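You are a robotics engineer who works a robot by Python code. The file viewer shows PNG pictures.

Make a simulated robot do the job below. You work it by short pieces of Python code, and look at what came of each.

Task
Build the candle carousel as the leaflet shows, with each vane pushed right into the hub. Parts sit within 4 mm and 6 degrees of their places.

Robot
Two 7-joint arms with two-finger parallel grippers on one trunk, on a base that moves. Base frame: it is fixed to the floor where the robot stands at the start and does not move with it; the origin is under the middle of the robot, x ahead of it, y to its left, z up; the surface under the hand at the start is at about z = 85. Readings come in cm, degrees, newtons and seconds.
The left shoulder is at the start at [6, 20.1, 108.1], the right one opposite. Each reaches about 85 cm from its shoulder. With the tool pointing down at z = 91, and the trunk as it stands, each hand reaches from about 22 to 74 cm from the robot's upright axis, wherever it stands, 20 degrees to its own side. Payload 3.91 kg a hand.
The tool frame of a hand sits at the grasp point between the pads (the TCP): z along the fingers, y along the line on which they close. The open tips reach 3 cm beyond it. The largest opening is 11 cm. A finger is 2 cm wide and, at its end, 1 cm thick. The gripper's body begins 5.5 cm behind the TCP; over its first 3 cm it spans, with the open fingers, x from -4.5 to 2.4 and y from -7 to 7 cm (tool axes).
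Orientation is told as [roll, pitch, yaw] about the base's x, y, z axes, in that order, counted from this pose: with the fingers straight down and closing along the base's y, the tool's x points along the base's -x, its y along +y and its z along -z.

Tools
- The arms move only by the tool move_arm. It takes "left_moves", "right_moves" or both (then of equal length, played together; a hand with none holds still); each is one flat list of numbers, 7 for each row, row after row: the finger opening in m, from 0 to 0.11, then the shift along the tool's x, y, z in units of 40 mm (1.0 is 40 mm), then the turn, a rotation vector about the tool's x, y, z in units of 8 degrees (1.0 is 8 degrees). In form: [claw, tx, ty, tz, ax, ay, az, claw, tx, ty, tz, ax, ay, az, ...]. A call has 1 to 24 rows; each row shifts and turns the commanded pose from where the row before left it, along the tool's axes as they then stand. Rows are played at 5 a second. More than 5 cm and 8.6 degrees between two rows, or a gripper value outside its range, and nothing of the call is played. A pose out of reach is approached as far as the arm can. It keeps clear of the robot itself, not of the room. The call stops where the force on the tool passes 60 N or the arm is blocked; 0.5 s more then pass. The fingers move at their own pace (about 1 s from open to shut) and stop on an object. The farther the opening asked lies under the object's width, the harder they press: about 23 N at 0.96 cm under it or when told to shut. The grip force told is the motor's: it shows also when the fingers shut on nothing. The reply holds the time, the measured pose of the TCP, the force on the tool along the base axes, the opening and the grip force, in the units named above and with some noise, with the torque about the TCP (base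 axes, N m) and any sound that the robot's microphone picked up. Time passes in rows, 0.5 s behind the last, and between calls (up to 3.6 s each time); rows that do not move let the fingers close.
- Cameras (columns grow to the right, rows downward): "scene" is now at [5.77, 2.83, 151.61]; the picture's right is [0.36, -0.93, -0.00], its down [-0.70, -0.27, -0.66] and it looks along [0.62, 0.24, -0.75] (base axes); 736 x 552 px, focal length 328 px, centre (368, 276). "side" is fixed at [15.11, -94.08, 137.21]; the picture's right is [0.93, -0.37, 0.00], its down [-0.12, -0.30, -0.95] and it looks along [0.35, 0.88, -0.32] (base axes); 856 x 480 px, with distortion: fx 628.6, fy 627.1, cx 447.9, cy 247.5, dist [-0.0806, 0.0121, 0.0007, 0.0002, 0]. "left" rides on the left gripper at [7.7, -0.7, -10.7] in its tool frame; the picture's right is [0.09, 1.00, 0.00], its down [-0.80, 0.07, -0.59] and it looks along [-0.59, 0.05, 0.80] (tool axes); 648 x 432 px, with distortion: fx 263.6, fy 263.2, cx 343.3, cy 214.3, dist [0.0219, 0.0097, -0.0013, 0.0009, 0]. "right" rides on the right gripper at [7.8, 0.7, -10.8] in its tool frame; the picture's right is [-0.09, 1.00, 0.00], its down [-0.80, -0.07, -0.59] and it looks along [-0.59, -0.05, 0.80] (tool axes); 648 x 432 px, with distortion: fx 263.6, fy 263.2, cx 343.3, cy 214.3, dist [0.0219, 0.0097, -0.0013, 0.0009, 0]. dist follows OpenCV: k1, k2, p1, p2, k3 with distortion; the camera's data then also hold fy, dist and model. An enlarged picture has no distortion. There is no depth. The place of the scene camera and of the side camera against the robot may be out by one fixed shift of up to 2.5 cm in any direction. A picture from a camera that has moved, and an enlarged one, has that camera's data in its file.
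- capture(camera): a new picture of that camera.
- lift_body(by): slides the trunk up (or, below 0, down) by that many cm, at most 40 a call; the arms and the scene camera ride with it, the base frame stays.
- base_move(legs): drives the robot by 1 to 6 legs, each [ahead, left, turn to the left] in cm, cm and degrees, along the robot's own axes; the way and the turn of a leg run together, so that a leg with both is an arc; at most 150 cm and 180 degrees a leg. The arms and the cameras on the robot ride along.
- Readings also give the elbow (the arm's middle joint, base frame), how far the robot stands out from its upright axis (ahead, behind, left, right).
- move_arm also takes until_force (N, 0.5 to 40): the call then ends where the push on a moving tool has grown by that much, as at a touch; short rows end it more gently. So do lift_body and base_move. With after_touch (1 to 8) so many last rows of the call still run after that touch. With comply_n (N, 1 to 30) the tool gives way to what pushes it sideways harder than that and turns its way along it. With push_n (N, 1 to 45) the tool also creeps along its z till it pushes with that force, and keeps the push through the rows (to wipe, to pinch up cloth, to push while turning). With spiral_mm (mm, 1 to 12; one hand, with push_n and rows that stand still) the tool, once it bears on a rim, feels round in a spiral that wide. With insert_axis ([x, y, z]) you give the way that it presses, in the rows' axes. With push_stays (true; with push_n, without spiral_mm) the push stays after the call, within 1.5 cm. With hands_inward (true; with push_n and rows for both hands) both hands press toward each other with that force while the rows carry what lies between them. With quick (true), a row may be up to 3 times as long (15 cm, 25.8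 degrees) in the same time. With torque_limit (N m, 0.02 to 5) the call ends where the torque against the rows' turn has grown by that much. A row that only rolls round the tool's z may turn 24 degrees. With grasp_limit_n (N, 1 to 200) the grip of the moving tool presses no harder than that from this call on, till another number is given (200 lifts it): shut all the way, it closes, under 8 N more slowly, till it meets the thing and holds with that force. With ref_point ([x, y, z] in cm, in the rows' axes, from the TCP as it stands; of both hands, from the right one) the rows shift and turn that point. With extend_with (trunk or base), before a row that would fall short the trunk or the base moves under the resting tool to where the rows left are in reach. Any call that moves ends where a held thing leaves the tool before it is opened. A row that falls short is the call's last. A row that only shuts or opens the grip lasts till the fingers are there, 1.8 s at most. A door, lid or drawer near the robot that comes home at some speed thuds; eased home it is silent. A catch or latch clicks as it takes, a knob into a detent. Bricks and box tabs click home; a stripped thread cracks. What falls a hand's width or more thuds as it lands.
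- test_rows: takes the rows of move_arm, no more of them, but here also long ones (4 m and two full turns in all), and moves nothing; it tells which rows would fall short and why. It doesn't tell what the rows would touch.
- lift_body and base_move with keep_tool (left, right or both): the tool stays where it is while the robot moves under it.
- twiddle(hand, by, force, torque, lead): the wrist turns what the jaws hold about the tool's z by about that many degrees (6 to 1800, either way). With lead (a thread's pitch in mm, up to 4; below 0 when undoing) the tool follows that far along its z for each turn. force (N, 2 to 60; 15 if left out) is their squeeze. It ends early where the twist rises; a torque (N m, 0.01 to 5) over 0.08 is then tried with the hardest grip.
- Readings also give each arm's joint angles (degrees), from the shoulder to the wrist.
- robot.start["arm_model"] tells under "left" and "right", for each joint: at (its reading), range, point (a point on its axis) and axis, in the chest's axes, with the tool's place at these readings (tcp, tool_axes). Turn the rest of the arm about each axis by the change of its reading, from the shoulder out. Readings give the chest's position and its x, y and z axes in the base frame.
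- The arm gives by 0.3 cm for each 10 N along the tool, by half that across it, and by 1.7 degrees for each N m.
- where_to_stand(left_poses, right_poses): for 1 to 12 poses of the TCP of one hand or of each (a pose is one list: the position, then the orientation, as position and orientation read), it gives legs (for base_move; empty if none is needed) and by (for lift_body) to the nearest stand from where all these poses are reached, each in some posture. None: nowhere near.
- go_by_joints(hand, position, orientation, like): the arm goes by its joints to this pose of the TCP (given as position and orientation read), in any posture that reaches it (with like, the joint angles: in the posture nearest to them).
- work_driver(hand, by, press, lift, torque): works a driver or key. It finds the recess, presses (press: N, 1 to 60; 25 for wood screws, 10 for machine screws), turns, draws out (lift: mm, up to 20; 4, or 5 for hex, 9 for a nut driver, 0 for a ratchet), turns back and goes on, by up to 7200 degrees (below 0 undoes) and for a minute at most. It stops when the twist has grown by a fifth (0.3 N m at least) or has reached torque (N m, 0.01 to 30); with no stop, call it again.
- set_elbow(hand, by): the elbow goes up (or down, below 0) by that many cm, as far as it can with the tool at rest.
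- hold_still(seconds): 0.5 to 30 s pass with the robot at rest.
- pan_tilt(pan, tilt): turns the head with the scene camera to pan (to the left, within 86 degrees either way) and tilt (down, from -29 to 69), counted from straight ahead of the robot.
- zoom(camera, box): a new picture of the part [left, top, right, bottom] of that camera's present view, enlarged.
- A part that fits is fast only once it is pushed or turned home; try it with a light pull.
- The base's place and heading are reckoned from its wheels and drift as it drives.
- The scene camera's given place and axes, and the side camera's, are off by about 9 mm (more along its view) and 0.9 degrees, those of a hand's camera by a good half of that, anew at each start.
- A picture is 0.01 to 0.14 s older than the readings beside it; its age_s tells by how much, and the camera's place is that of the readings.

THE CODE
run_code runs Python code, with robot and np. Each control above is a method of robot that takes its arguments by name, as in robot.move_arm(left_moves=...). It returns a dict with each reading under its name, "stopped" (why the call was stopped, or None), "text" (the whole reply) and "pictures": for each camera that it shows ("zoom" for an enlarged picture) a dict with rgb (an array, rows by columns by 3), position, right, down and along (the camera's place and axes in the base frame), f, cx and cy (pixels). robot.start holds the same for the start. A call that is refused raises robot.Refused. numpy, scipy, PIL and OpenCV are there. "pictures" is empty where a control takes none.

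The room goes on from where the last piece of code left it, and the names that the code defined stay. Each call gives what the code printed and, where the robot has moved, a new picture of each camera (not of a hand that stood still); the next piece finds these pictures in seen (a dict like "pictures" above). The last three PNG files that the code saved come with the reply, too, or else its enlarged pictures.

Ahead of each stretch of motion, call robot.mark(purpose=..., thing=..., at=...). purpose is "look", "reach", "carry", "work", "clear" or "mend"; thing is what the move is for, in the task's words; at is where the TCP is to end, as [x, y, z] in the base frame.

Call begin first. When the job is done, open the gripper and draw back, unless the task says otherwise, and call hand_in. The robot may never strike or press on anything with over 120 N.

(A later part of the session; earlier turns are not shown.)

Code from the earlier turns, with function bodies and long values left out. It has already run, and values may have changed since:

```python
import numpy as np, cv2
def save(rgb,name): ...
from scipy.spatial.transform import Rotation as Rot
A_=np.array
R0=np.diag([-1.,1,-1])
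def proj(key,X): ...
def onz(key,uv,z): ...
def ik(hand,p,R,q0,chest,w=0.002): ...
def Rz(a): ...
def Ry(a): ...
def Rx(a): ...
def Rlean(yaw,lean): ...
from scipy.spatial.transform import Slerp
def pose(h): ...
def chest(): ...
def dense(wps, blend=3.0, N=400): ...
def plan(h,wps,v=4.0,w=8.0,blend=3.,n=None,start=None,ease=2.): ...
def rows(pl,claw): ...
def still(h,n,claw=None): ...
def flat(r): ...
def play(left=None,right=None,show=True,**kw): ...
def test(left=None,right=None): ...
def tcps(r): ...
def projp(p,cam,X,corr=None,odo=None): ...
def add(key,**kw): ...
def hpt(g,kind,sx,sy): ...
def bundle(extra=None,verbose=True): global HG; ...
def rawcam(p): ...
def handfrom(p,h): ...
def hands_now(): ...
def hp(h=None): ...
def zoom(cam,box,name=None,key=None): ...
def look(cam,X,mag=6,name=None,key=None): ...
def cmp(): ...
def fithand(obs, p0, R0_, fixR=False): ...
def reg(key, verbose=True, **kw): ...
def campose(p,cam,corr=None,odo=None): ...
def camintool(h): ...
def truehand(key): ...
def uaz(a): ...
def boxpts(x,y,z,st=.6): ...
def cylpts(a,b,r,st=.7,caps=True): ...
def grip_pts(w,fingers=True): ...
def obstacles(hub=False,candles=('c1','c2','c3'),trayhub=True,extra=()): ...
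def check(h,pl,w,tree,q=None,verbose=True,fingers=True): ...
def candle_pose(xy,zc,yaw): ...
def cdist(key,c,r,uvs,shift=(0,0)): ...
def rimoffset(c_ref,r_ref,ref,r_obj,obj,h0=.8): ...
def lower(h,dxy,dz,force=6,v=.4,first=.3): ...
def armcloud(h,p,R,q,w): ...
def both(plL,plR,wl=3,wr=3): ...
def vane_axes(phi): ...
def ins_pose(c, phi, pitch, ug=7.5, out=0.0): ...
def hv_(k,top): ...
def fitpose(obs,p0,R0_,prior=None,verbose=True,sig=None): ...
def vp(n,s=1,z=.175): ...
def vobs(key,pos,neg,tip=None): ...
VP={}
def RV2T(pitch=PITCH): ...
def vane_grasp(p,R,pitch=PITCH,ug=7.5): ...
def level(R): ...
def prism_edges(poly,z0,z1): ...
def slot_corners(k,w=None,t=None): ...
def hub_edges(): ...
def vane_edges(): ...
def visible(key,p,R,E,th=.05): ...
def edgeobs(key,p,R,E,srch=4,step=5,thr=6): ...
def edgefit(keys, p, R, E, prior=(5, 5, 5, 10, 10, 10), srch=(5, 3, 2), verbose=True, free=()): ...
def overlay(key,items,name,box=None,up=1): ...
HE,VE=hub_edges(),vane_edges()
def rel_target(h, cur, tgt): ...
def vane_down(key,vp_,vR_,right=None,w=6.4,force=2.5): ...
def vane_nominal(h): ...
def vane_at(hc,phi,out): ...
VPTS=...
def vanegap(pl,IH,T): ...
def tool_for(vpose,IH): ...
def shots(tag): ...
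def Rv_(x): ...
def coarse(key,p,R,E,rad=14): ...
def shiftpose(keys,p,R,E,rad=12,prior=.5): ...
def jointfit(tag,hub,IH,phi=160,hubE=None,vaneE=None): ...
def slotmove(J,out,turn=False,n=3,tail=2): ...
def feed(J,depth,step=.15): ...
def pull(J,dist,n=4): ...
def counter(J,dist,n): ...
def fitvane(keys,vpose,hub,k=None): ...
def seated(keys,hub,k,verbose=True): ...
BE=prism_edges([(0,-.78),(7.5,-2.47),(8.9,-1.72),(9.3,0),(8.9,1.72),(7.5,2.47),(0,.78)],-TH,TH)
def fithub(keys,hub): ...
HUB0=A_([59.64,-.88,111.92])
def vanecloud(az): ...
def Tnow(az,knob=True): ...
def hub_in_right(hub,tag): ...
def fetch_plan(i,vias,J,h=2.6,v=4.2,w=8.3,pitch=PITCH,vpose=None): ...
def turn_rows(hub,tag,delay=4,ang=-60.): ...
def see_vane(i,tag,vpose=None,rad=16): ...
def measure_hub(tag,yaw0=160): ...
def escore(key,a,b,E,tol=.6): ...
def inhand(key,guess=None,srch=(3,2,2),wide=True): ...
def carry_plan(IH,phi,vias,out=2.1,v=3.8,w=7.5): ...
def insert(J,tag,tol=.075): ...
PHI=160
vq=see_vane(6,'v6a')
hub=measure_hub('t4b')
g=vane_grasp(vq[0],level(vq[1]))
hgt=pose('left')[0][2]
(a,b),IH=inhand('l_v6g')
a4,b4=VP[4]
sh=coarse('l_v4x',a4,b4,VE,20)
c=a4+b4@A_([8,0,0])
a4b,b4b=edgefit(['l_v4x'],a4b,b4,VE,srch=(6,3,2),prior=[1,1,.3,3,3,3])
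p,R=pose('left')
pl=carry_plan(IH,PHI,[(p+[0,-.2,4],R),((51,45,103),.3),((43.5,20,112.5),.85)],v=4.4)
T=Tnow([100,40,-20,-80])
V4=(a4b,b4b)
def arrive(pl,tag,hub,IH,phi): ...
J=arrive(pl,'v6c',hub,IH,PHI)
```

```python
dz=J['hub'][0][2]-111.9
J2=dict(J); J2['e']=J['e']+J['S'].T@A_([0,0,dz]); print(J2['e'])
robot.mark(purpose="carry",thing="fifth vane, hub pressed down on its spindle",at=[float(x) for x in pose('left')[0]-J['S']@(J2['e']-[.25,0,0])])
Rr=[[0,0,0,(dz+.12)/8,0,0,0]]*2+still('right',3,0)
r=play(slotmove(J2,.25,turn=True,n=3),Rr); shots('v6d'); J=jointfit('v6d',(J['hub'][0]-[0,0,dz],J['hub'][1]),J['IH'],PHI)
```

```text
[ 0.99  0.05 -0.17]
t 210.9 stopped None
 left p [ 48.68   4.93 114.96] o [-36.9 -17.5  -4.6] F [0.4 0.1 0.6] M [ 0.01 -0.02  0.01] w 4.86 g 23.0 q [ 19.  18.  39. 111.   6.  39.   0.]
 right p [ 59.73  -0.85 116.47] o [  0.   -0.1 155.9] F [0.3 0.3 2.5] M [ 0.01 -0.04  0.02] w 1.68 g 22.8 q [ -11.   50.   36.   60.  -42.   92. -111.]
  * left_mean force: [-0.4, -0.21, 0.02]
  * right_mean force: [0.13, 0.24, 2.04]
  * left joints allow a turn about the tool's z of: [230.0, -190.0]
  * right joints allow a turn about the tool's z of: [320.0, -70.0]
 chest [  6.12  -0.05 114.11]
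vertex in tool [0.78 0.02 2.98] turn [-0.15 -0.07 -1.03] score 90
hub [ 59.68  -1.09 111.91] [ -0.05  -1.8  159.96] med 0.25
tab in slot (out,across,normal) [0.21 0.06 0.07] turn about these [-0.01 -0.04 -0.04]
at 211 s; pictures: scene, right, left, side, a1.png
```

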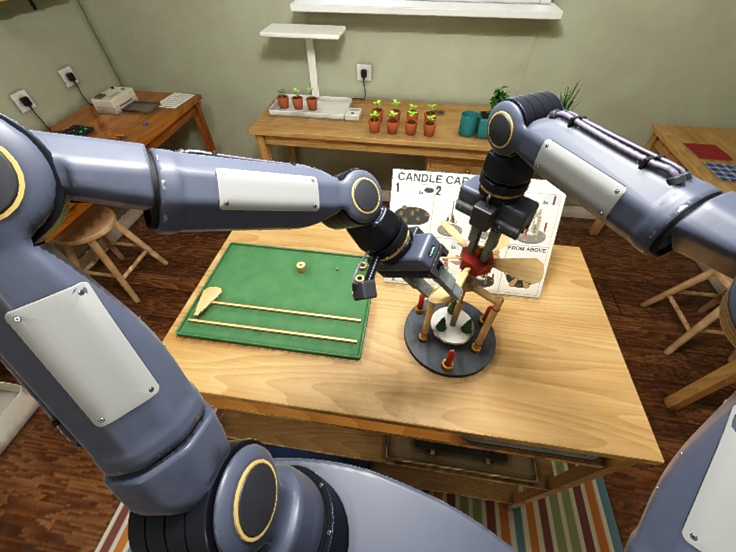

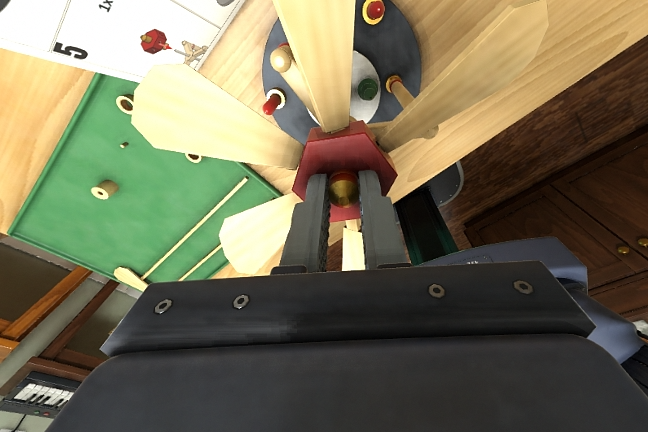

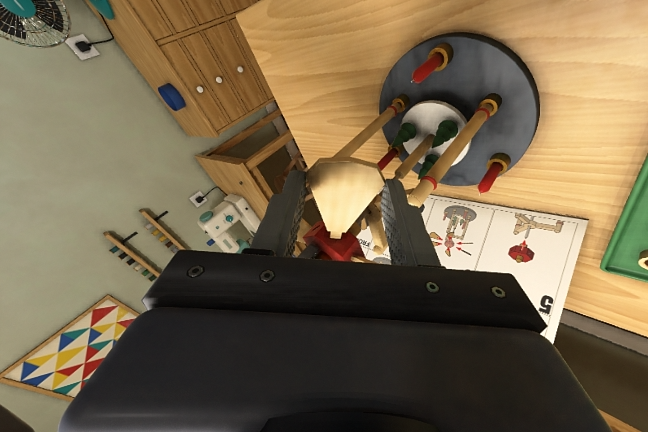

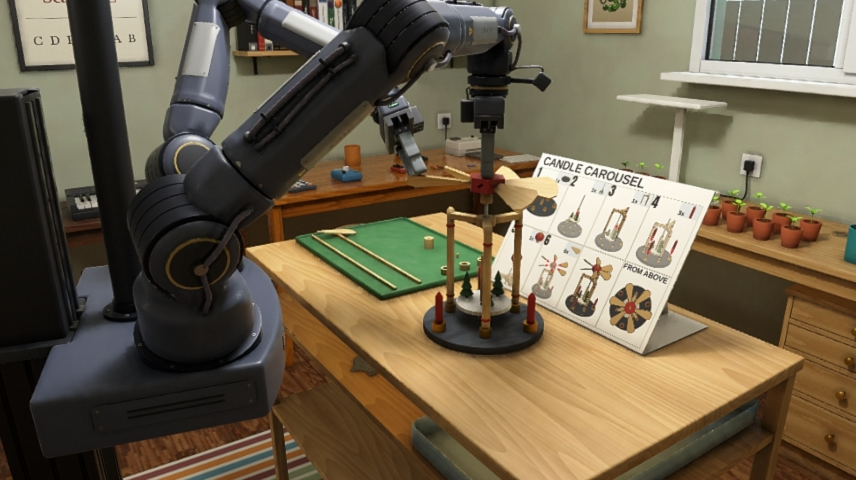

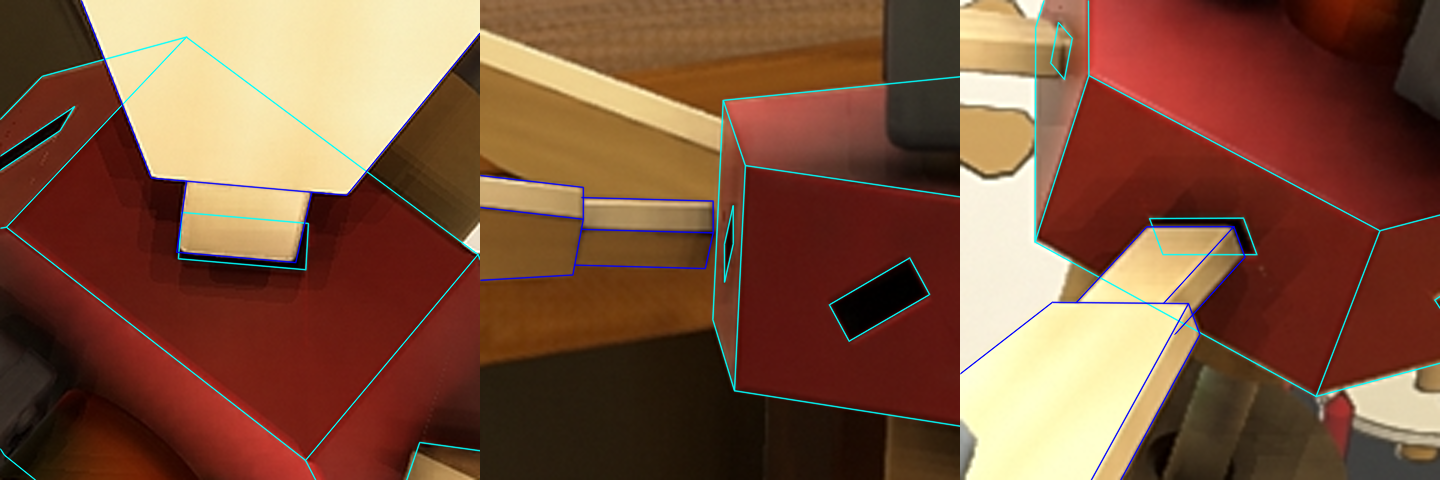

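```python
robot.mark(purpose="work",thing="fifth vane, pushed into the hub",at=[float(x) for x in pose('left')[0]-J['S']@(J['e']-[-1.39,0,0])])
J=insert(J,'v6e')
```

```text
t 214.0 stopped stopped in row 13 (left hand): the force on the tool changed by as much as was asked; the commanded pose now lies on the row's line, as far along as the tool got
 left p [ 50.37   4.27 114.67] o [-36.9 -17.4  -4.7] F [0.6 0.  0.3] M [ 0.   -0.04 -0.01] w 4.86 g 22.8 q [ 17.  21.  38. 108.   3.  39.   2.]
  * left joints allow a turn about the tool's z of: [230.0, -190.0]
  * stopped in row 13 (left hand): the force on the tool changed by as much as was asked; the commanded pose now lies on the row's line, as far along as the tool got
 chest [  6.13  -0.05 114.11]
vertex in tool [0.75 0.02 3.04] turn [-0.35  0.59 -1.07] score 86
hub [ 59.77  -1.1  111.91] [ -0.09  -1.68 159.94] med 0.23
tab in slot (out,across,normal) [-1.38 -0.03  0.01] turn about these [ 0.04  0.24 -0.04]
at 214 s; pictures: scene, left, side, a1.png
```

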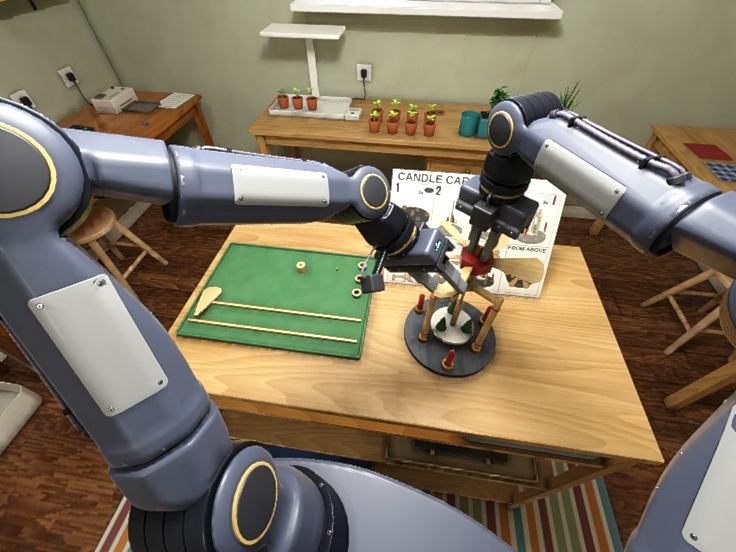

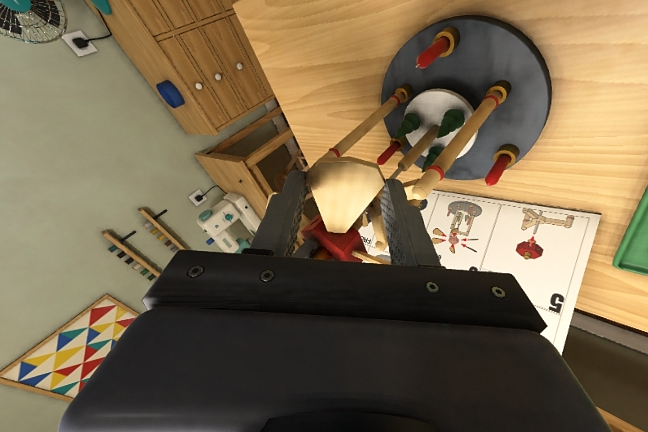

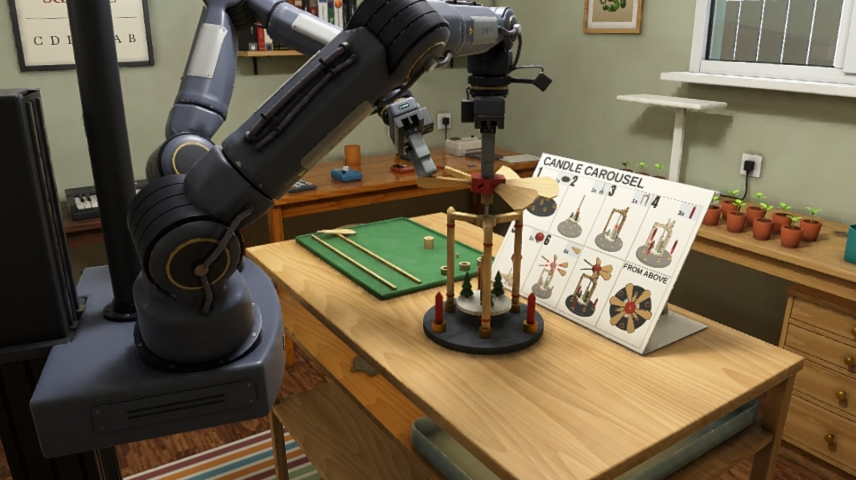

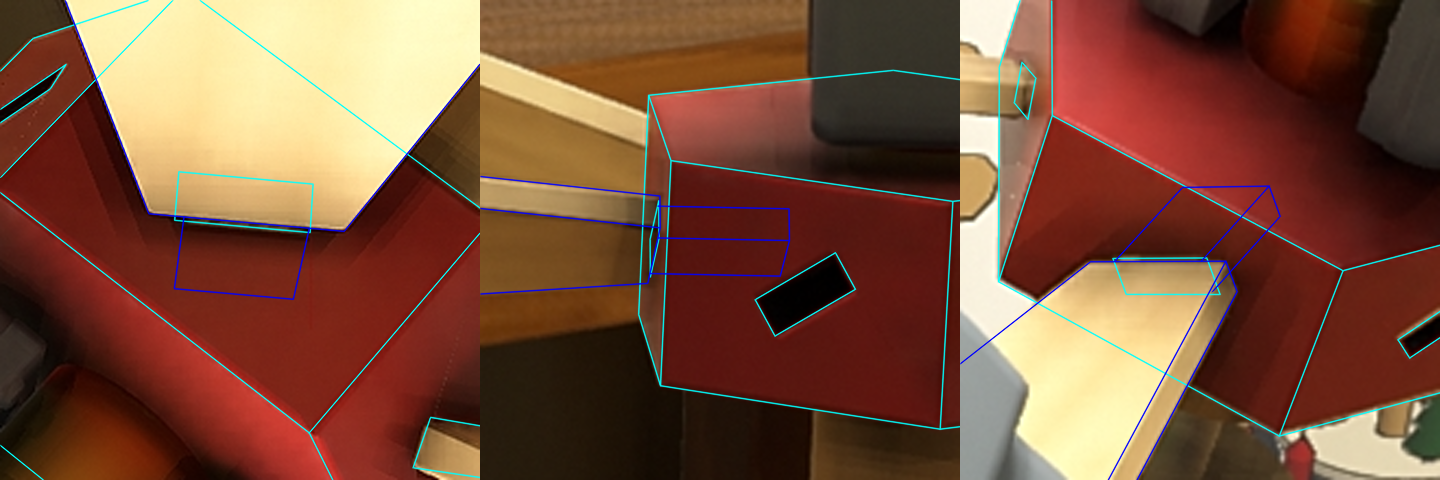

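```python
robot.mark(purpose="clear",thing="fifth vane",at=[float(x) for x in pose('left')[0]])
r=play(still('left',1,6.4))
def allvanes(tag,hub0,ks):
    shots(tag); keys=['s_'+tag,'c_'+tag]; hub=fithub(keys,hub0); ims=[]
    fits=[seated(keys,hub,k) for k in ks]
    for key in keys:
        im=overlay(key,[(*hub,HE,(0,255,255))]+[(a,b,BE,(0,0,255)) for a,b in fits],None,None,1); ims.append(cv2.resize(im,(800,int(800*im.shape[0]/im.shape[1]))))
    h=max(i.shape[0] for i in ims); save(np.concatenate([np.pad(i,((0,h-i.shape[0]),(0,0),(0,0))) for i in ims],1),'a1.png')
    return hub,fits
hub,fits=allvanes('v6f',J['hub'],(0,-1,-2,-3,-4))
print(np.round(VPTS.min(0),2),np.round(VPTS.max(0),2))
print([ (np.round(e[0],2),np.round(e[1],2)) for e in BE][:12])
```

```text
t 214.7 stopped None
 left p [ 50.39   4.22 114.69] o [-36.9 -17.4  -4.6] F [ 0.   0.6 -0.1] M [0.01 0.   0.01] w 6.46 g 0.1 q [ 17.  21.  38. 108.   3.  39.   2.]
  * left_mean force: [-0.48, -0.3, -0.26]
  * right_mean force: [0.1, 0.44, 1.65]
  * left joints allow a turn about the tool's z of: [230.0, -190.0]
 chest [  6.13  -0.05 114.11]
edgefit p [ 59.78  -1.04 111.89] rpy [ -0.02  -1.69 159.95] n 335 med 0.3
face 0 shoulder in slot [ 0.04 -0.   -0.  ] turn [ 0.04  2.03 -0.7 ] total 2.1 score 278
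face -1 shoulder in slot [-0.21  0.03  0.  ] turn [ 0.07  2.27 -1.75] total 2.9 score 137
face -2 shoulder in slot [ 0.05 -0.02 -0.05] turn [ 0.05  1.48 -3.19] total 3.5 score 95
face -3 shoulder in slot [ 0.   -0.06 -0.01] turn [-0.59  1.93 -2.89] total 3.5 score 65
face -4 shoulder in slot [ 0.12 -0.06 -0.02] turn [-0.5   2.09 -3.08] total 3.8 score 181
[-1.4  -2.45  0.  ] [9.   2.45 0.  ]
[(array([ 0.  , -0.78,  0.18]), array([ 7.5 , -2.47,  0.18])), (array([ 0.  , -0.78, -0.18]), array([ 7.5 , -2.47, -0.18])), (array([ 0.  , -0.78, -0.18]), array([ 0.  , -0.78,  0.18])), (array([ 7.5 , -2.47,  0.18]), array([ 8.9 , -1.72,  0.18])), (array([ 7.5 , -2.47, -0.18]), array([ 8.9 , -1.72, -0.18])), (array([ 7.5 , -2.47, -0.18]), array([ 7.5 , -2.47,  0.18])), (array([ 8.9 , -1.72,  0.18]), array([9.3 , 0.  , 0.18])), (array([ 8.9 , -1.72, -0.18]), array([ 9.3 ,  0.  , -0.18])), (array([ 8.9 , -1.72, -0.18]), array([ 8.9 , -1.72,  0.18])), (array([9.3 , 0.  , 0.18]), array([8.9 , 1.72, 0.18])), (array([ 9.3 ,  0.  , -0.18]), array([ 8.9 ,  1.72, -0.18])), (array([ 9.3 ,  0.  , -0.18]), array([9.3 , 0.  , 0.18]))]
at 215 s; pictures: scene, left, side, a1.png
```

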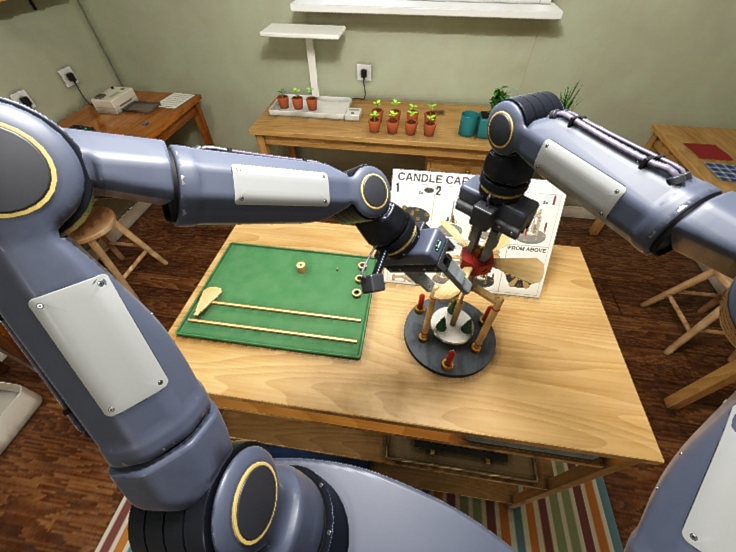

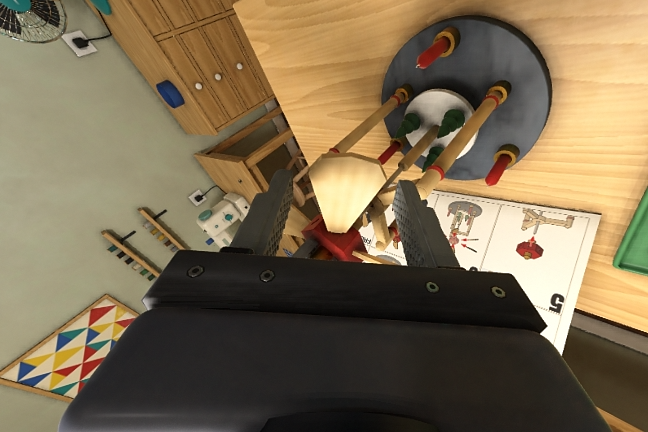

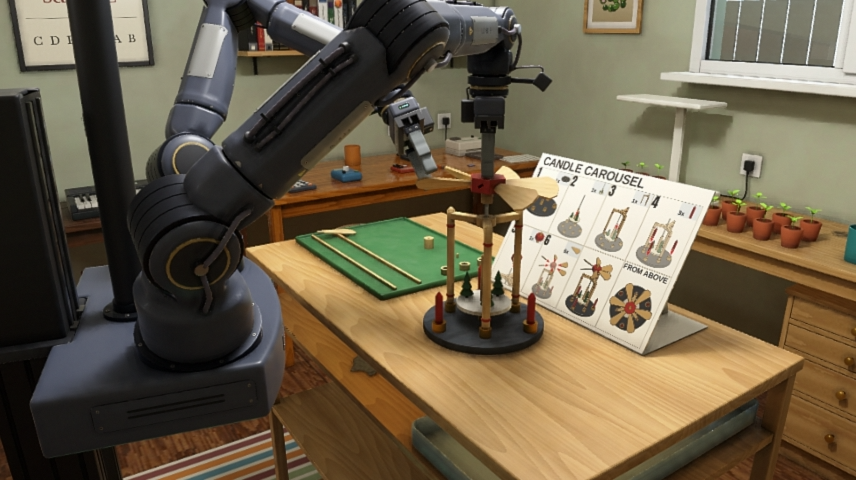

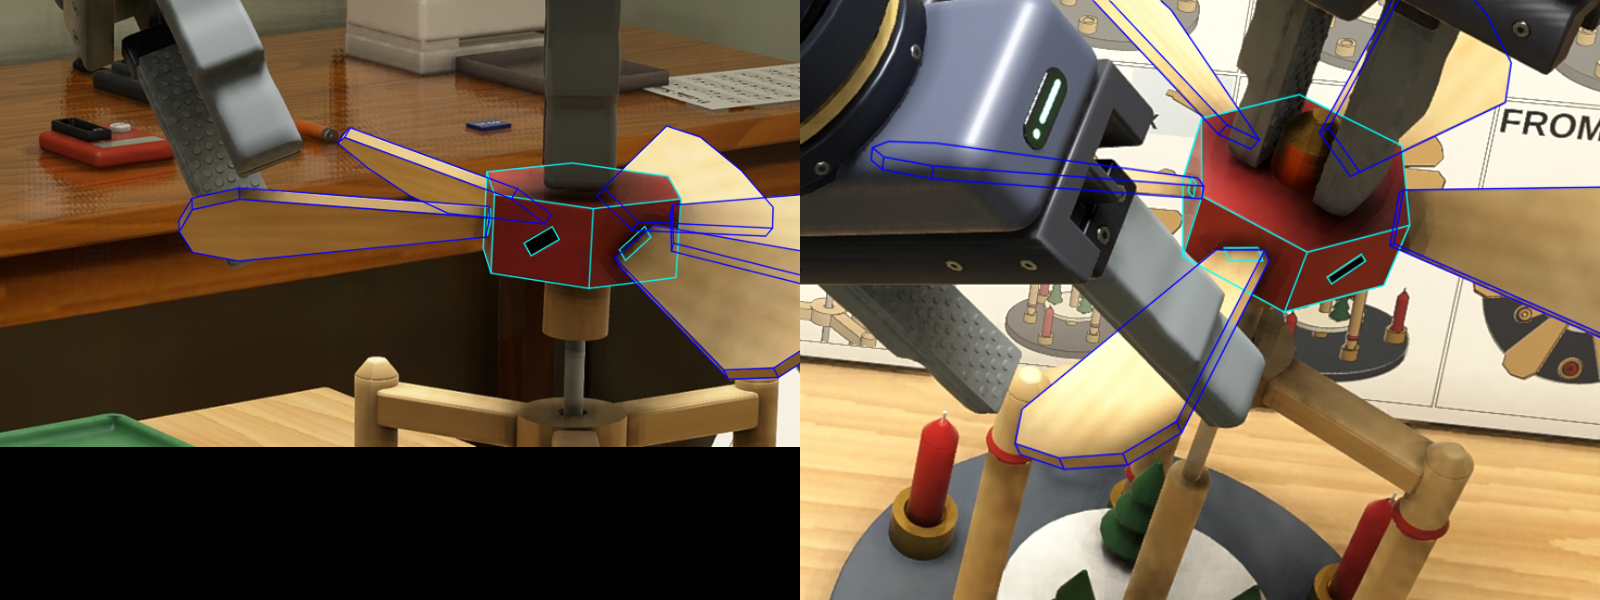

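```python
m=robot.start['arm_model']['left']
print([j['range'] for j in m['joints']] if 'joints' in m else m)
a4,b4=V4
b4=Rz(14.6)@Ry(10.4); a4=A_([42.71,59.67,87.67])
print(b4[:,0], a4+b4@A_([9.3,0,-.18]), a4+b4@A_([4.1,0,-.18]))
gN=vane_grasp(a4,b4,ug=1.9); gN=(gN[0]-.2*b4[:,2],gN[1])
print(gN[0],Rot.from_matrix(gN[1]@R0.T).as_euler('xyz',degrees=True))
gV=vane_grasp(a4+[.3,-3,0],b4); print(gV[0])
for nm,(p_,R_) in (('N',gN),('V',gV)):
    for q0 in ([48,51,6,67,-12,27,150],[48,45,20,75,-30,80,150],[48,45,-20,75,30,80,150]):
        q,e,pts=ik('left',p_,R_,A_(q0,float),chest(),w=.01); print(nm,np.round(q),round(e,3),np.round(pts[3],1),np.round(pts[5],1))
    W=grip_pts(6.4,False)@R_.T+p_; print('lowest body point',W[W[:,2].argmin()])
```

```text
{'at': [6.82, -2.78, -1.92, 94.31, -19.76, 85.84, -7.7], 'range': [[-129.0, 129.0], [-84.0, 118.0], [-147.0, 147.0], [2.0, 152.0], [-164.0, 164.0], [-115.0, 115.0], [-172.0, 172.0]], 'point': [[6.5, 15.18, -15.52], [6.58, 20.79, -0.43], [6.15, 24.26, 9.08], [5.13, 32.37, 31.29], [14.99, 33.7, 30.45], [35.94, 36.52, 28.69], [35.87, 36.45, 21.69]], 'axis': [[0.0051, 0.3485, 0.9373], [-0.1206, 0.9307, -0.3454], [0.0431, -0.3427, -0.9385], [-0.1538, 0.9259, -0.3452], [-0.9876, -0.133, 0.0833], [-0.1342, 0.9909, -0.0087], [0.0096, 0.0101, 0.9999]], 'slides': [False, False, False, False, False, False, False], 'tcp': [35.74, 36.31, 8.19], 'tool_axes': [[-1.0, -0.0001, 0.0096], [-0.0002, 0.9999, -0.0101], [-0.0096, -0.0101, -0.9999]]}
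[ 0.95  0.25 -0.18] [51.53 61.97 85.81] [46.58 60.68 86.75]
[45.47 60.39 89.96] [   0.   -34.4 -165.4]
[51.13 58.79 89.15]
N [ 41.  64.  -9.  38. -22.  95. 156.] 0.07 [ 35.7  44.6 120.5] [ 56.6  63.2 106.9]
N [ 46.  64.   9.  38. -36.  98. 160.] 0.046 [ 33.7  46.5 119.8] [ 56.6  63.3 106.9]
N [ 33.  67. -36.  38.   1.  94. 147.] 0.042 [ 38.8  41.3 120. ] [ 56.6  63.3 106.9]
lowest body point [58.42 66.86 91.17]
V [ 39.  76.  -7.  14. -23. 107. 156.] 0.229 [ 38.4  42.7 113.8] [ 62.1  61.5 106.2]
V [ 40.  77.  10.  14. -38. 108. 158.] 0.196 [ 37.7  43.5 113.3] [ 62.1  61.5 106.2]
V [ 35.  78. -38.  14.   7. 107. 152.] 0.189 [ 39.7  41.1 113.3] [ 62.1  61.5 106.2]
lowest body point [64.08 65.26 90.36]
at 215 s; pictures: none, as the robot has not moved
```

```python
def narrow_grasp(a,b,uc=2.2,d=.15): return a+b@A_([uc,0,3.04-.18-d]),b@RV2T(0)
gN=narrow_grasp(a4,b4); print(gN[0],Rot.from_matrix(gN[1]@R0.T).as_euler('xyz',degrees=True))
p,R=pose('left')
look_pose=(gN[0]+[0.3,-2.5,7.],Rlean(152,10.4))
Rm=Rlean(90,11)
wps=[(p+4*J['S'][:,2]+2.5*J['S'][:,0],R),((46,18,116),Slerp([0,1],Rot.from_matrix([R,Rm]))(.22).as_matrix()),((45,39,107),Rm),look_pose]
plL=plan('left',wps,v=4.4,w=8.45,blend=2.2)
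plR,Rr=turn_rows(hub,'v6f',delay=5)
Lr=rows(plL,[6.4]*8+[3.9]*(len(plL)-9))
print(len(Lr),len(Rr),Rr[-1])
check('left',plL,6.4,Tnow([160,100,40,-20,-80])); check('left',plL[5:],6.4,Tnow([160,130,100,70,40,10,-20,-50,-80,-110,-140])); both(plL,plR,6.4,2); test(Lr,Rr)
for p_,R_ in plL: print(np.round(p_,1),np.round(Rot.from_matrix(R_@R0.T).as_euler('xyz',degrees=True),0))
# whole way to the grasp in coarse rows
pc=plL[::3]+[plL[-1],(gN[0]+[0,0,2],gN[1]),gN]
test(rows(pc,3.9))
```

```text
[45.28 60.34 89.94] [   0.   -10.4 -165.4]
knob in right tool [0.15 0.05 2.53]
24 24 [0.027999999999999997, np.float64(0.007668246380820149), np.float64(0.03886941196898669), np.float64(0.0), np.float64(0.0), np.float64(0.0), np.float64(1.8159883012718153e-16)]
left hand gap [ 0.5  1.2  3.9  5.7  7.5  8.7  9.4 10.7 12.4 14.2 15.8 16.9 18.2 17.8 17.5 17.8 19.1 21.2 23.4 25.3 27.9 31.  34.4 35.7 36.2] arm gap 18.6 low 93.8 ik 0.01 q [ 46.  35.   8.  78. -34.  62. 128.]
left hand gap [ 7.1  8.7 10.2 11.9 14.  15.8 16.9 17.1 17.  17.2 17.8 19.1 21.2 23.4 25.3 27.9 31.  34.4 35.7 36.2] arm gap 26.5 low 93.8 ik 0.01 q [ 44.  35.   4.  78. -32.  61. 127.]
arms gap [ 3.8  4.4  5.9  8.1  9.9 12.  13.6 15.6 17.9 20.  21.7 22.8 22.1 21.5 21.4 22.3 24.7 27.4 28.4 28.6 28.7 28.9 29.  29.2 29.3]
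24 rows; every row is in reach
[ 50.4   4.2 114.7] [-37. -17.  -5.]
[ 50.1   4.9 115.4] [-37. -17.  -5.]
[ 49.1   7.1 117.4] [-37. -17.  -4.]
[ 47.9  10.9 117.3] [-35. -15.   2.]
[ 46.9  14.6 116.6] [-33. -13.   9.]
[ 46.1  17.9 115.9] [-30. -11.  16.]
[ 45.9  20.2 115.1] [-28.  -9.  23.]
[ 45.8  22.2 114.2] [-25.  -8.  31.]
[ 45.7  24.2 113.4] [-22.  -7.  38.]
[ 45.6  26.2 112.5] [-19.  -6.  45.]
[ 45.5  28.2 111.6] [-16.  -6.  52.]
[ 45.4  30.2 110.8] [-13.  -6.  59.]
[ 45.3  32.2 109.9] [-9. -7. 66.]
[ 45.2  34.2 109. ] [-6. -7. 73.]
[ 45.1  36.3 108.2] [-4. -9. 80.]
[ 45.   38.3 107.3] [ -1. -10.  88.]
[ 45.   40.6 106.1] [ -0. -11.  95.]
[ 45.1  43.1 104.8] [ -0. -11. 103.]
[ 45.2  45.5 103.5] [ -0. -11. 112.]
[ 45.3  48.  102.2] [ -0. -11. 120.]
[ 45.4  50.5 100.9] [ -0. -11. 128.]
[45.4 52.9 99.6] [ -0. -11. 136.]
[45.5 55.4 98.3] [ -0. -10. 144.]
[45.6 57.2 97.3] [ -0. -10. 150.]
[45.6 57.8 96.9] [  0. -10. 152.]
11 rows; every row is in reach
at 215 s; pictures: scene, side, 837_zoom.png
```

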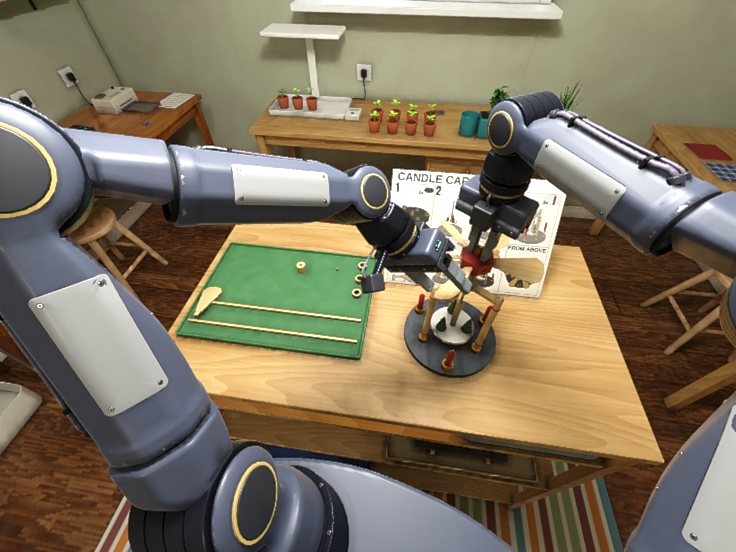

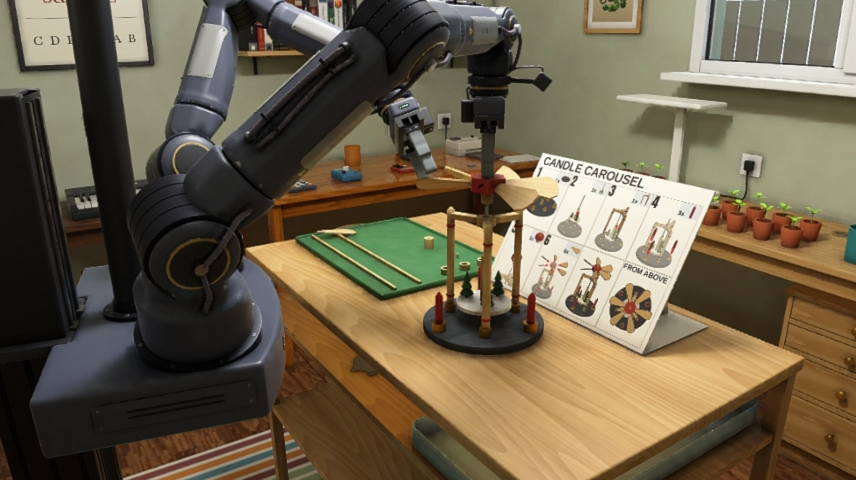

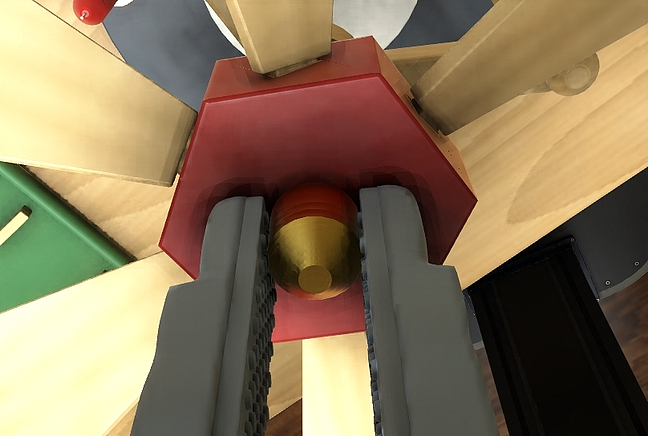

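```python
def right_seated(tag,hub,ks,mag=1.6,c=None,png='a1.png'):
    key='rw_'+tag; look('right',(hub[0]+3.5*uaz(-20)) if c is None else c,mag,None,key); k2='r_'+tag
    look('right',hub[0]+1.5*uaz(-20),3,None,k2)
    h0=shiftpose([k2],*hub,HE,rad=16,prior=2)
    hr=edgefit([k2,key],h0,hub[1],HE,prior=[.5,.5,.3,1,1,2])
    fits=[seated([key,k2],hr,k) for k in ks]
    overlay(k2,[(*hr,HE,(0,255,255))]+[(a,b,BE,(0,0,255)) for a,b in fits],png,None,2)
    return hr,fits
hr,fr=right_seated('v6f',hub,(-2,-3,-4))
look('side',hub[0]+2.8*uaz(-80),12,'a2.png','tmp'); look('scene',hub[0]+2.8*uaz(-80),10,'a3.png','tmp')
```

```text
edgefit p [ 59.84  -0.87 111.97] rpy [ -1.15  -0.69 159.35] n 342 med 0.3
face -2 shoulder in slot [ 0.06 -0.06 -0.22] turn [-4.69  3.44 -3.12] total 6.6 score 234
face -3 shoulder in slot [0.32 0.29 0.47] turn [ 3.82 -0.87 -0.96] total 4.0 score 252
face -4 shoulder in slot [0.02 0.23 0.14] turn [-0.14  1.42 -1.7 ] total 2.2 score 238
at 215 s; pictures: a1.png, a2.png, a3.png
```

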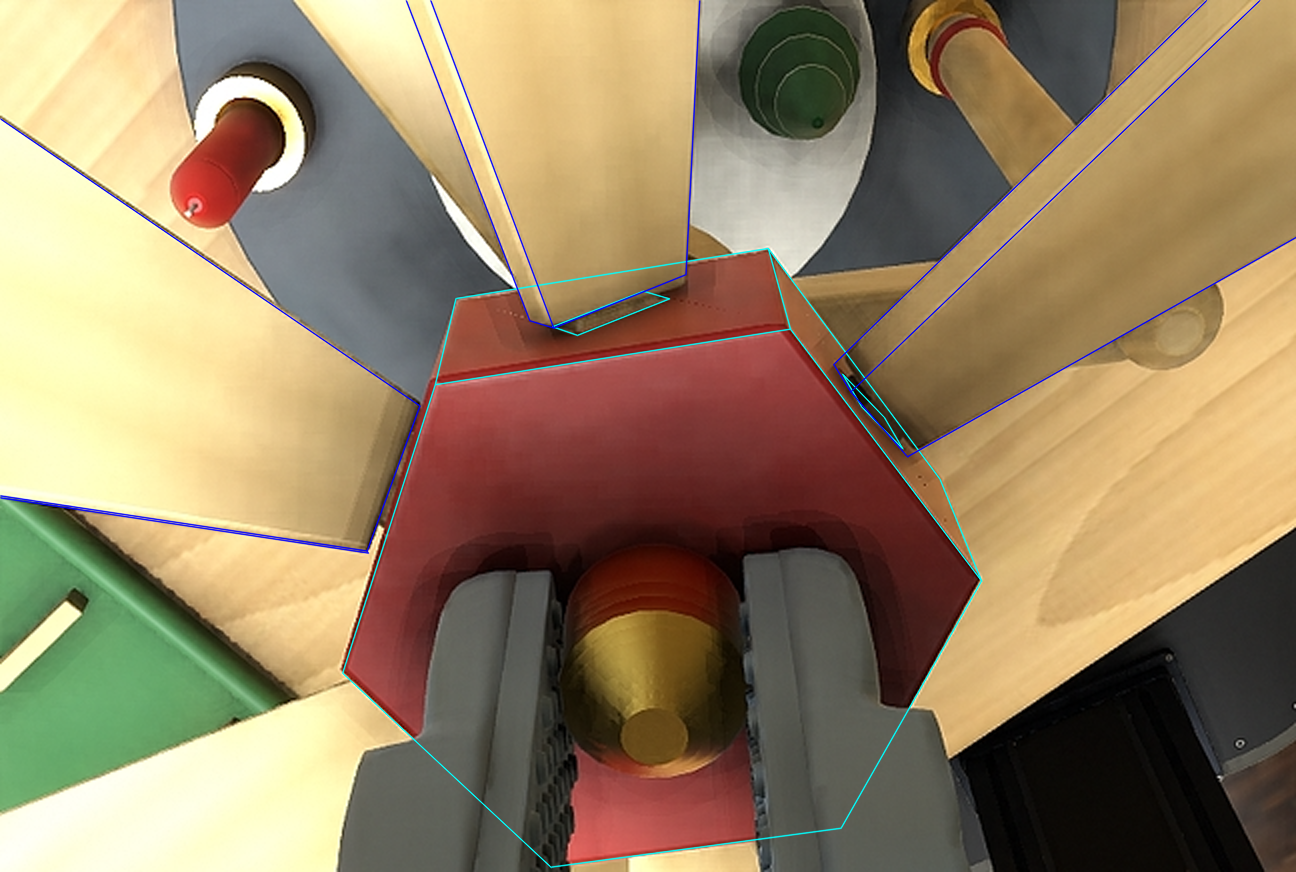

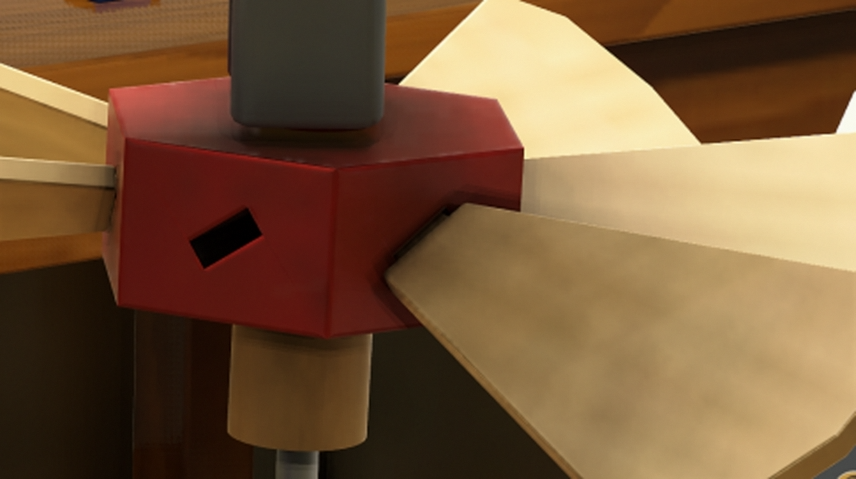

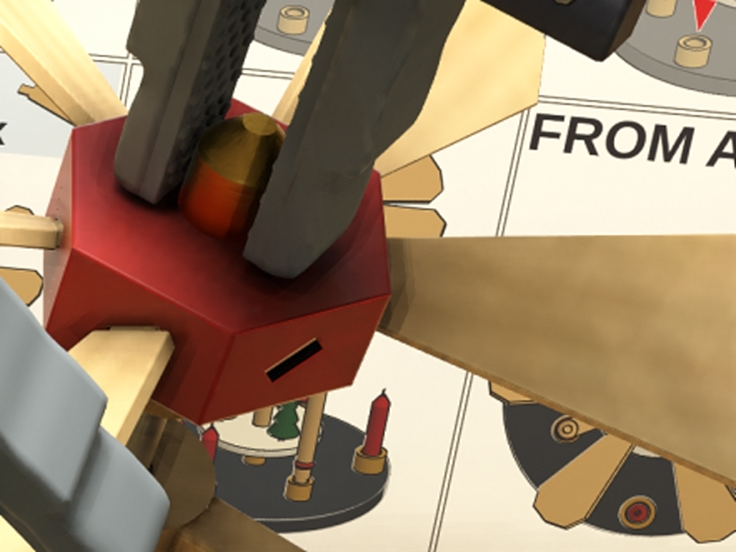

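```python
robot.mark(purpose="reach",thing="last vane, while the hub is turned to the last slot",at=[float(x) for x in gN[0]])
r=play(Lr,Rr)
def see_v(a,b,tag,prior=[1,1,.2,1,1,3],mag=1.6,rad=20):
    key='l_'+tag; look('left',a+b@A_([4,0,0]),mag,None,key)
    sh=coarse(key,a,b,VE,rad); c=a+b@A_([5,0,0]); a=a+(onz(key,proj(key,c)[0]+sh,c[2])-c)
    a,b=edgefit([key],a,b,VE,srch=(6,3,2),prior=prior)
    overlay(key,[(a,b,VE,(255,0,0))],'a1.png',None,2); return a,b
vq=see_v(a4,b4,'v4a'); hub=measure_hub('t5b'); print(hub_in_right(hub,'t5b'))
```

```text
t 220.6 stopped None
 left p [45.9  58.   96.97] o [  0.2 -10.4 151.8] F [ 0.  -0.6 -0.4] M [ 0.02 -0.03  0.01] w 3.95 g 0.1 q [ 46.  38.   7.  74. -33.  63. 127.]
 right p [ 59.95  -0.71 116.52] o [  0.3   0.  155.8] F [-0.4  0.8  0.1] M [ 0.02 -0.01  0.02] w 2.80 g 0.1 q [ -12.   50.   36.   60.  -42.   92. -111.]
  * left joints allow a turn about the tool's z of: [310.0, -50.0]
  * right joints allow a turn about the tool's z of: [320.0, -70.0]
 chest [  6.19   0.03 114.24]
edgefit p [42.71 59.64 87.6 ] rpy [ 0.37 10.9  14.74] n 131 med 0.17
hub [ 59.82  -0.97 111.89] [ -0.94  -1.43 159.91] 201
[0.17 0.06 2.57]
at 221 s; pictures: scene, right, left, side, a1.png
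```

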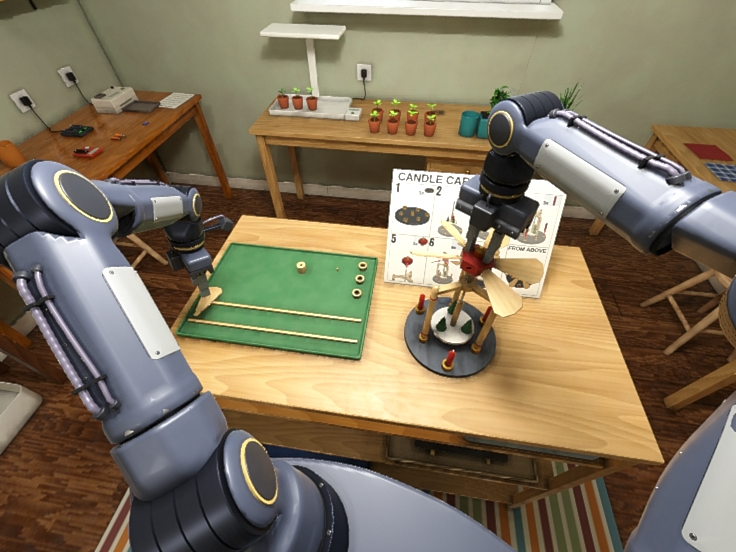

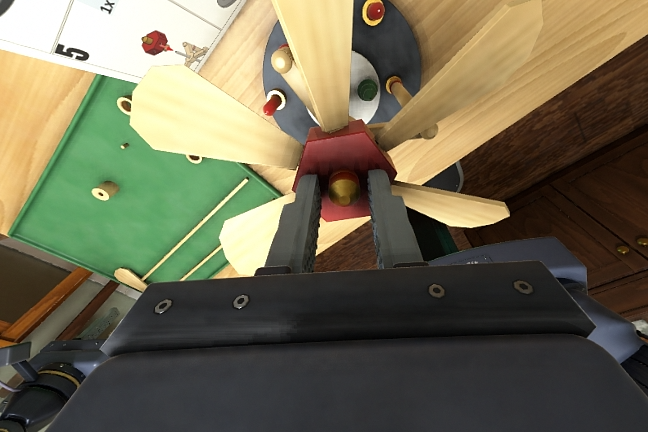

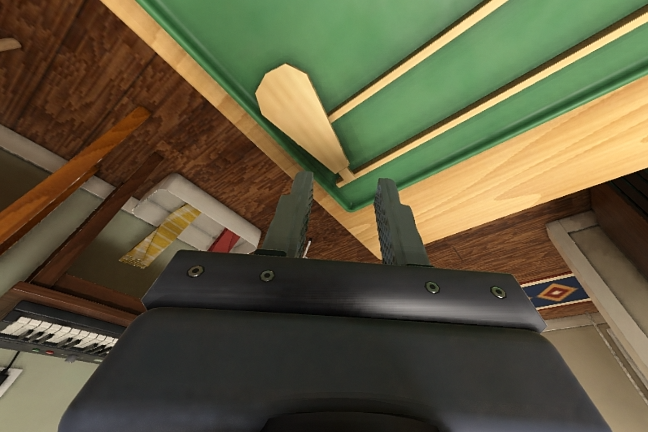

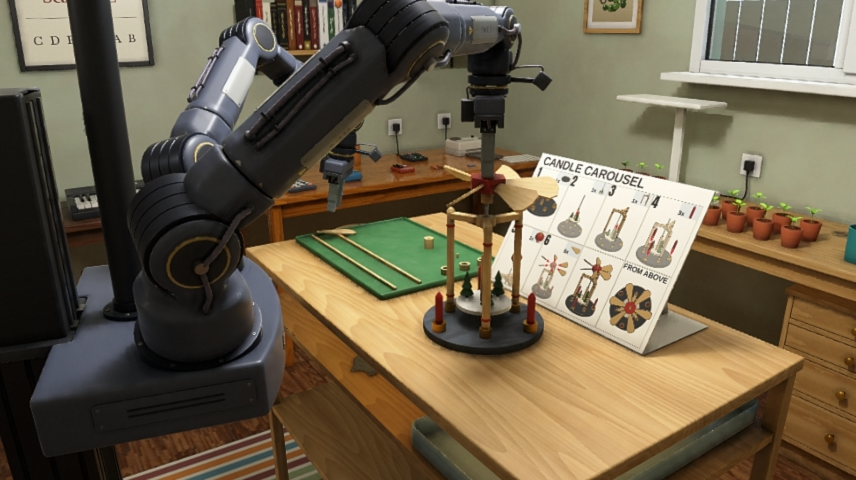

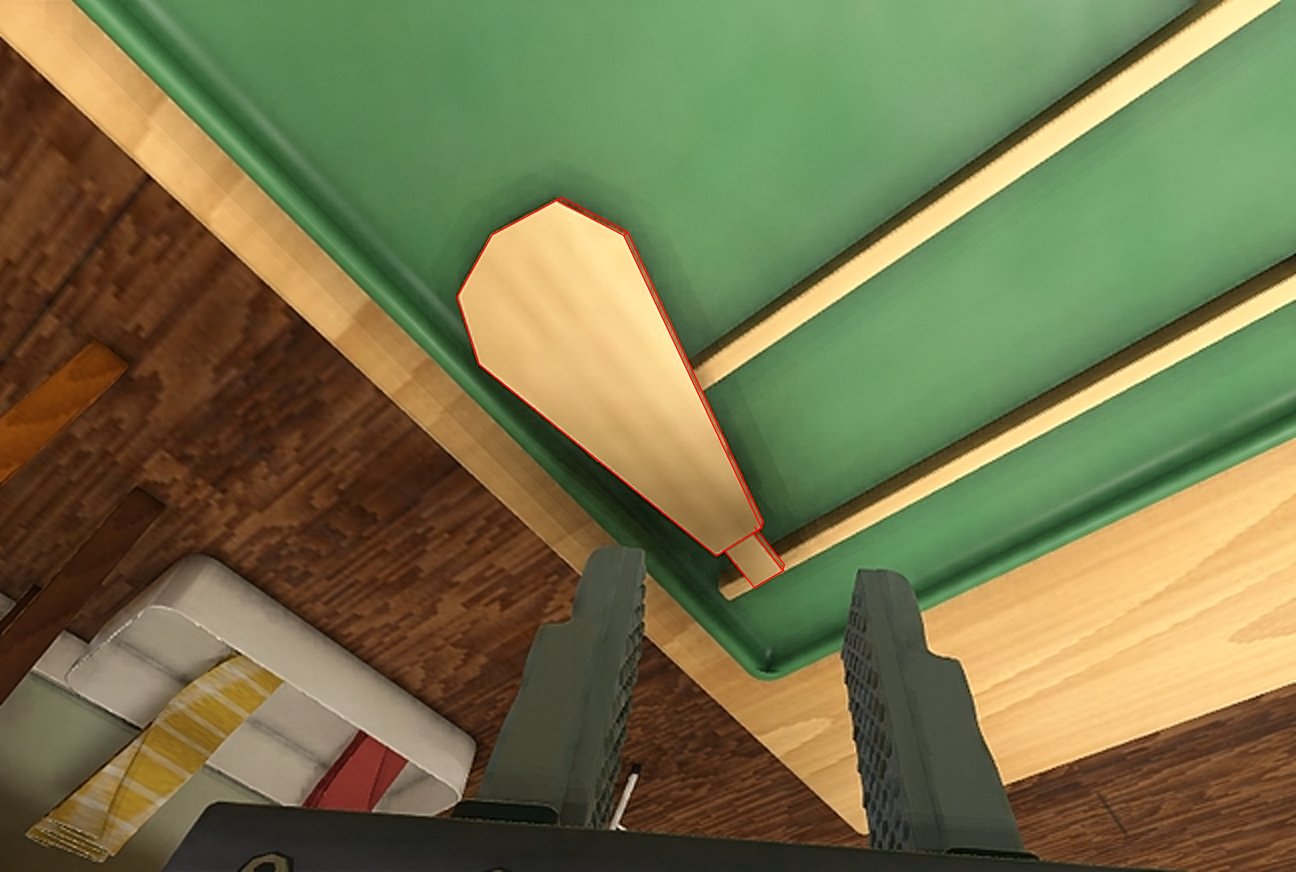

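```python
a4,b4=vq; b4=Rz(14.7)@Ry(10.7)
L4=level(b4)
for nm,uv,z in (('rim outer',(345,280),86.6),('rim outer',(560,490),86.6),('rail near edge',(706,390),86.68),('rail far edge',(697,368),86.68)):
    print(nm,L4.T@(onz('l_v4a',A_(uv)/2,z)-a4))
cur=truehand('l_v4a'); gN=narrow_grasp(a4,b4,uc=2.1,d=.12); tp,tR=rel_target('left',cur,gN); print(tp)
pl=plan('left',[(tp+[0,0,2.6],tR),(tp+[0,0,1.3],tR)],v=2.,w=8.2,blend=1.)
test(rows(pl,3.9)+rows([pl[-1],(tp,tR)],3.9))
r=play(rows(pl,3.9))
vq=see_v(a4,b4,'v4b',prior=[1,1,.2,.5,.5,1],mag=1.5)
cur=truehand('l_v4b'); gN=narrow_grasp(vq[0],vq[1],uc=2.1,d=.12); print('still to go',gN[0]-cur[0],np.degrees(Rot.from_matrix(gN[1]@cur[1].T).as_rotvec()))
```

```text
rim outer [10.65  3.21 -1.  ]
rim outer [ 3.72  3.42 -1.  ]
rail near edge [ 3.58 -1.71 -0.92]
rail far edge [ 4.16 -1.9  -0.92]
[45.1  60.41 90.02]
9 rows; every row is in reach
t 222.5 stopped None
 left p [44.96 60.43 91.34] o [   0.   -10.4 -165.1] F [ 0.5 -0.3 -1.3] M [ 0.04 -0.01  0.02] w 3.95 g 0.1 q [ 47.  47.   0.  64. -22.  64. 158.]
  * left joints allow a turn about the tool's z of: [350.0, -50.0]
 chest [  6.19   0.05 114.23]
edgefit p [42.76 59.65 87.56] rpy [ 0.08 10.86 14.46] n 135 med 0.16
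still to go [ 0.05 -0.03 -1.29] [ 0.09  0.46 -0.44]
at 223 s; pictures: scene, left, side, a1.png
```

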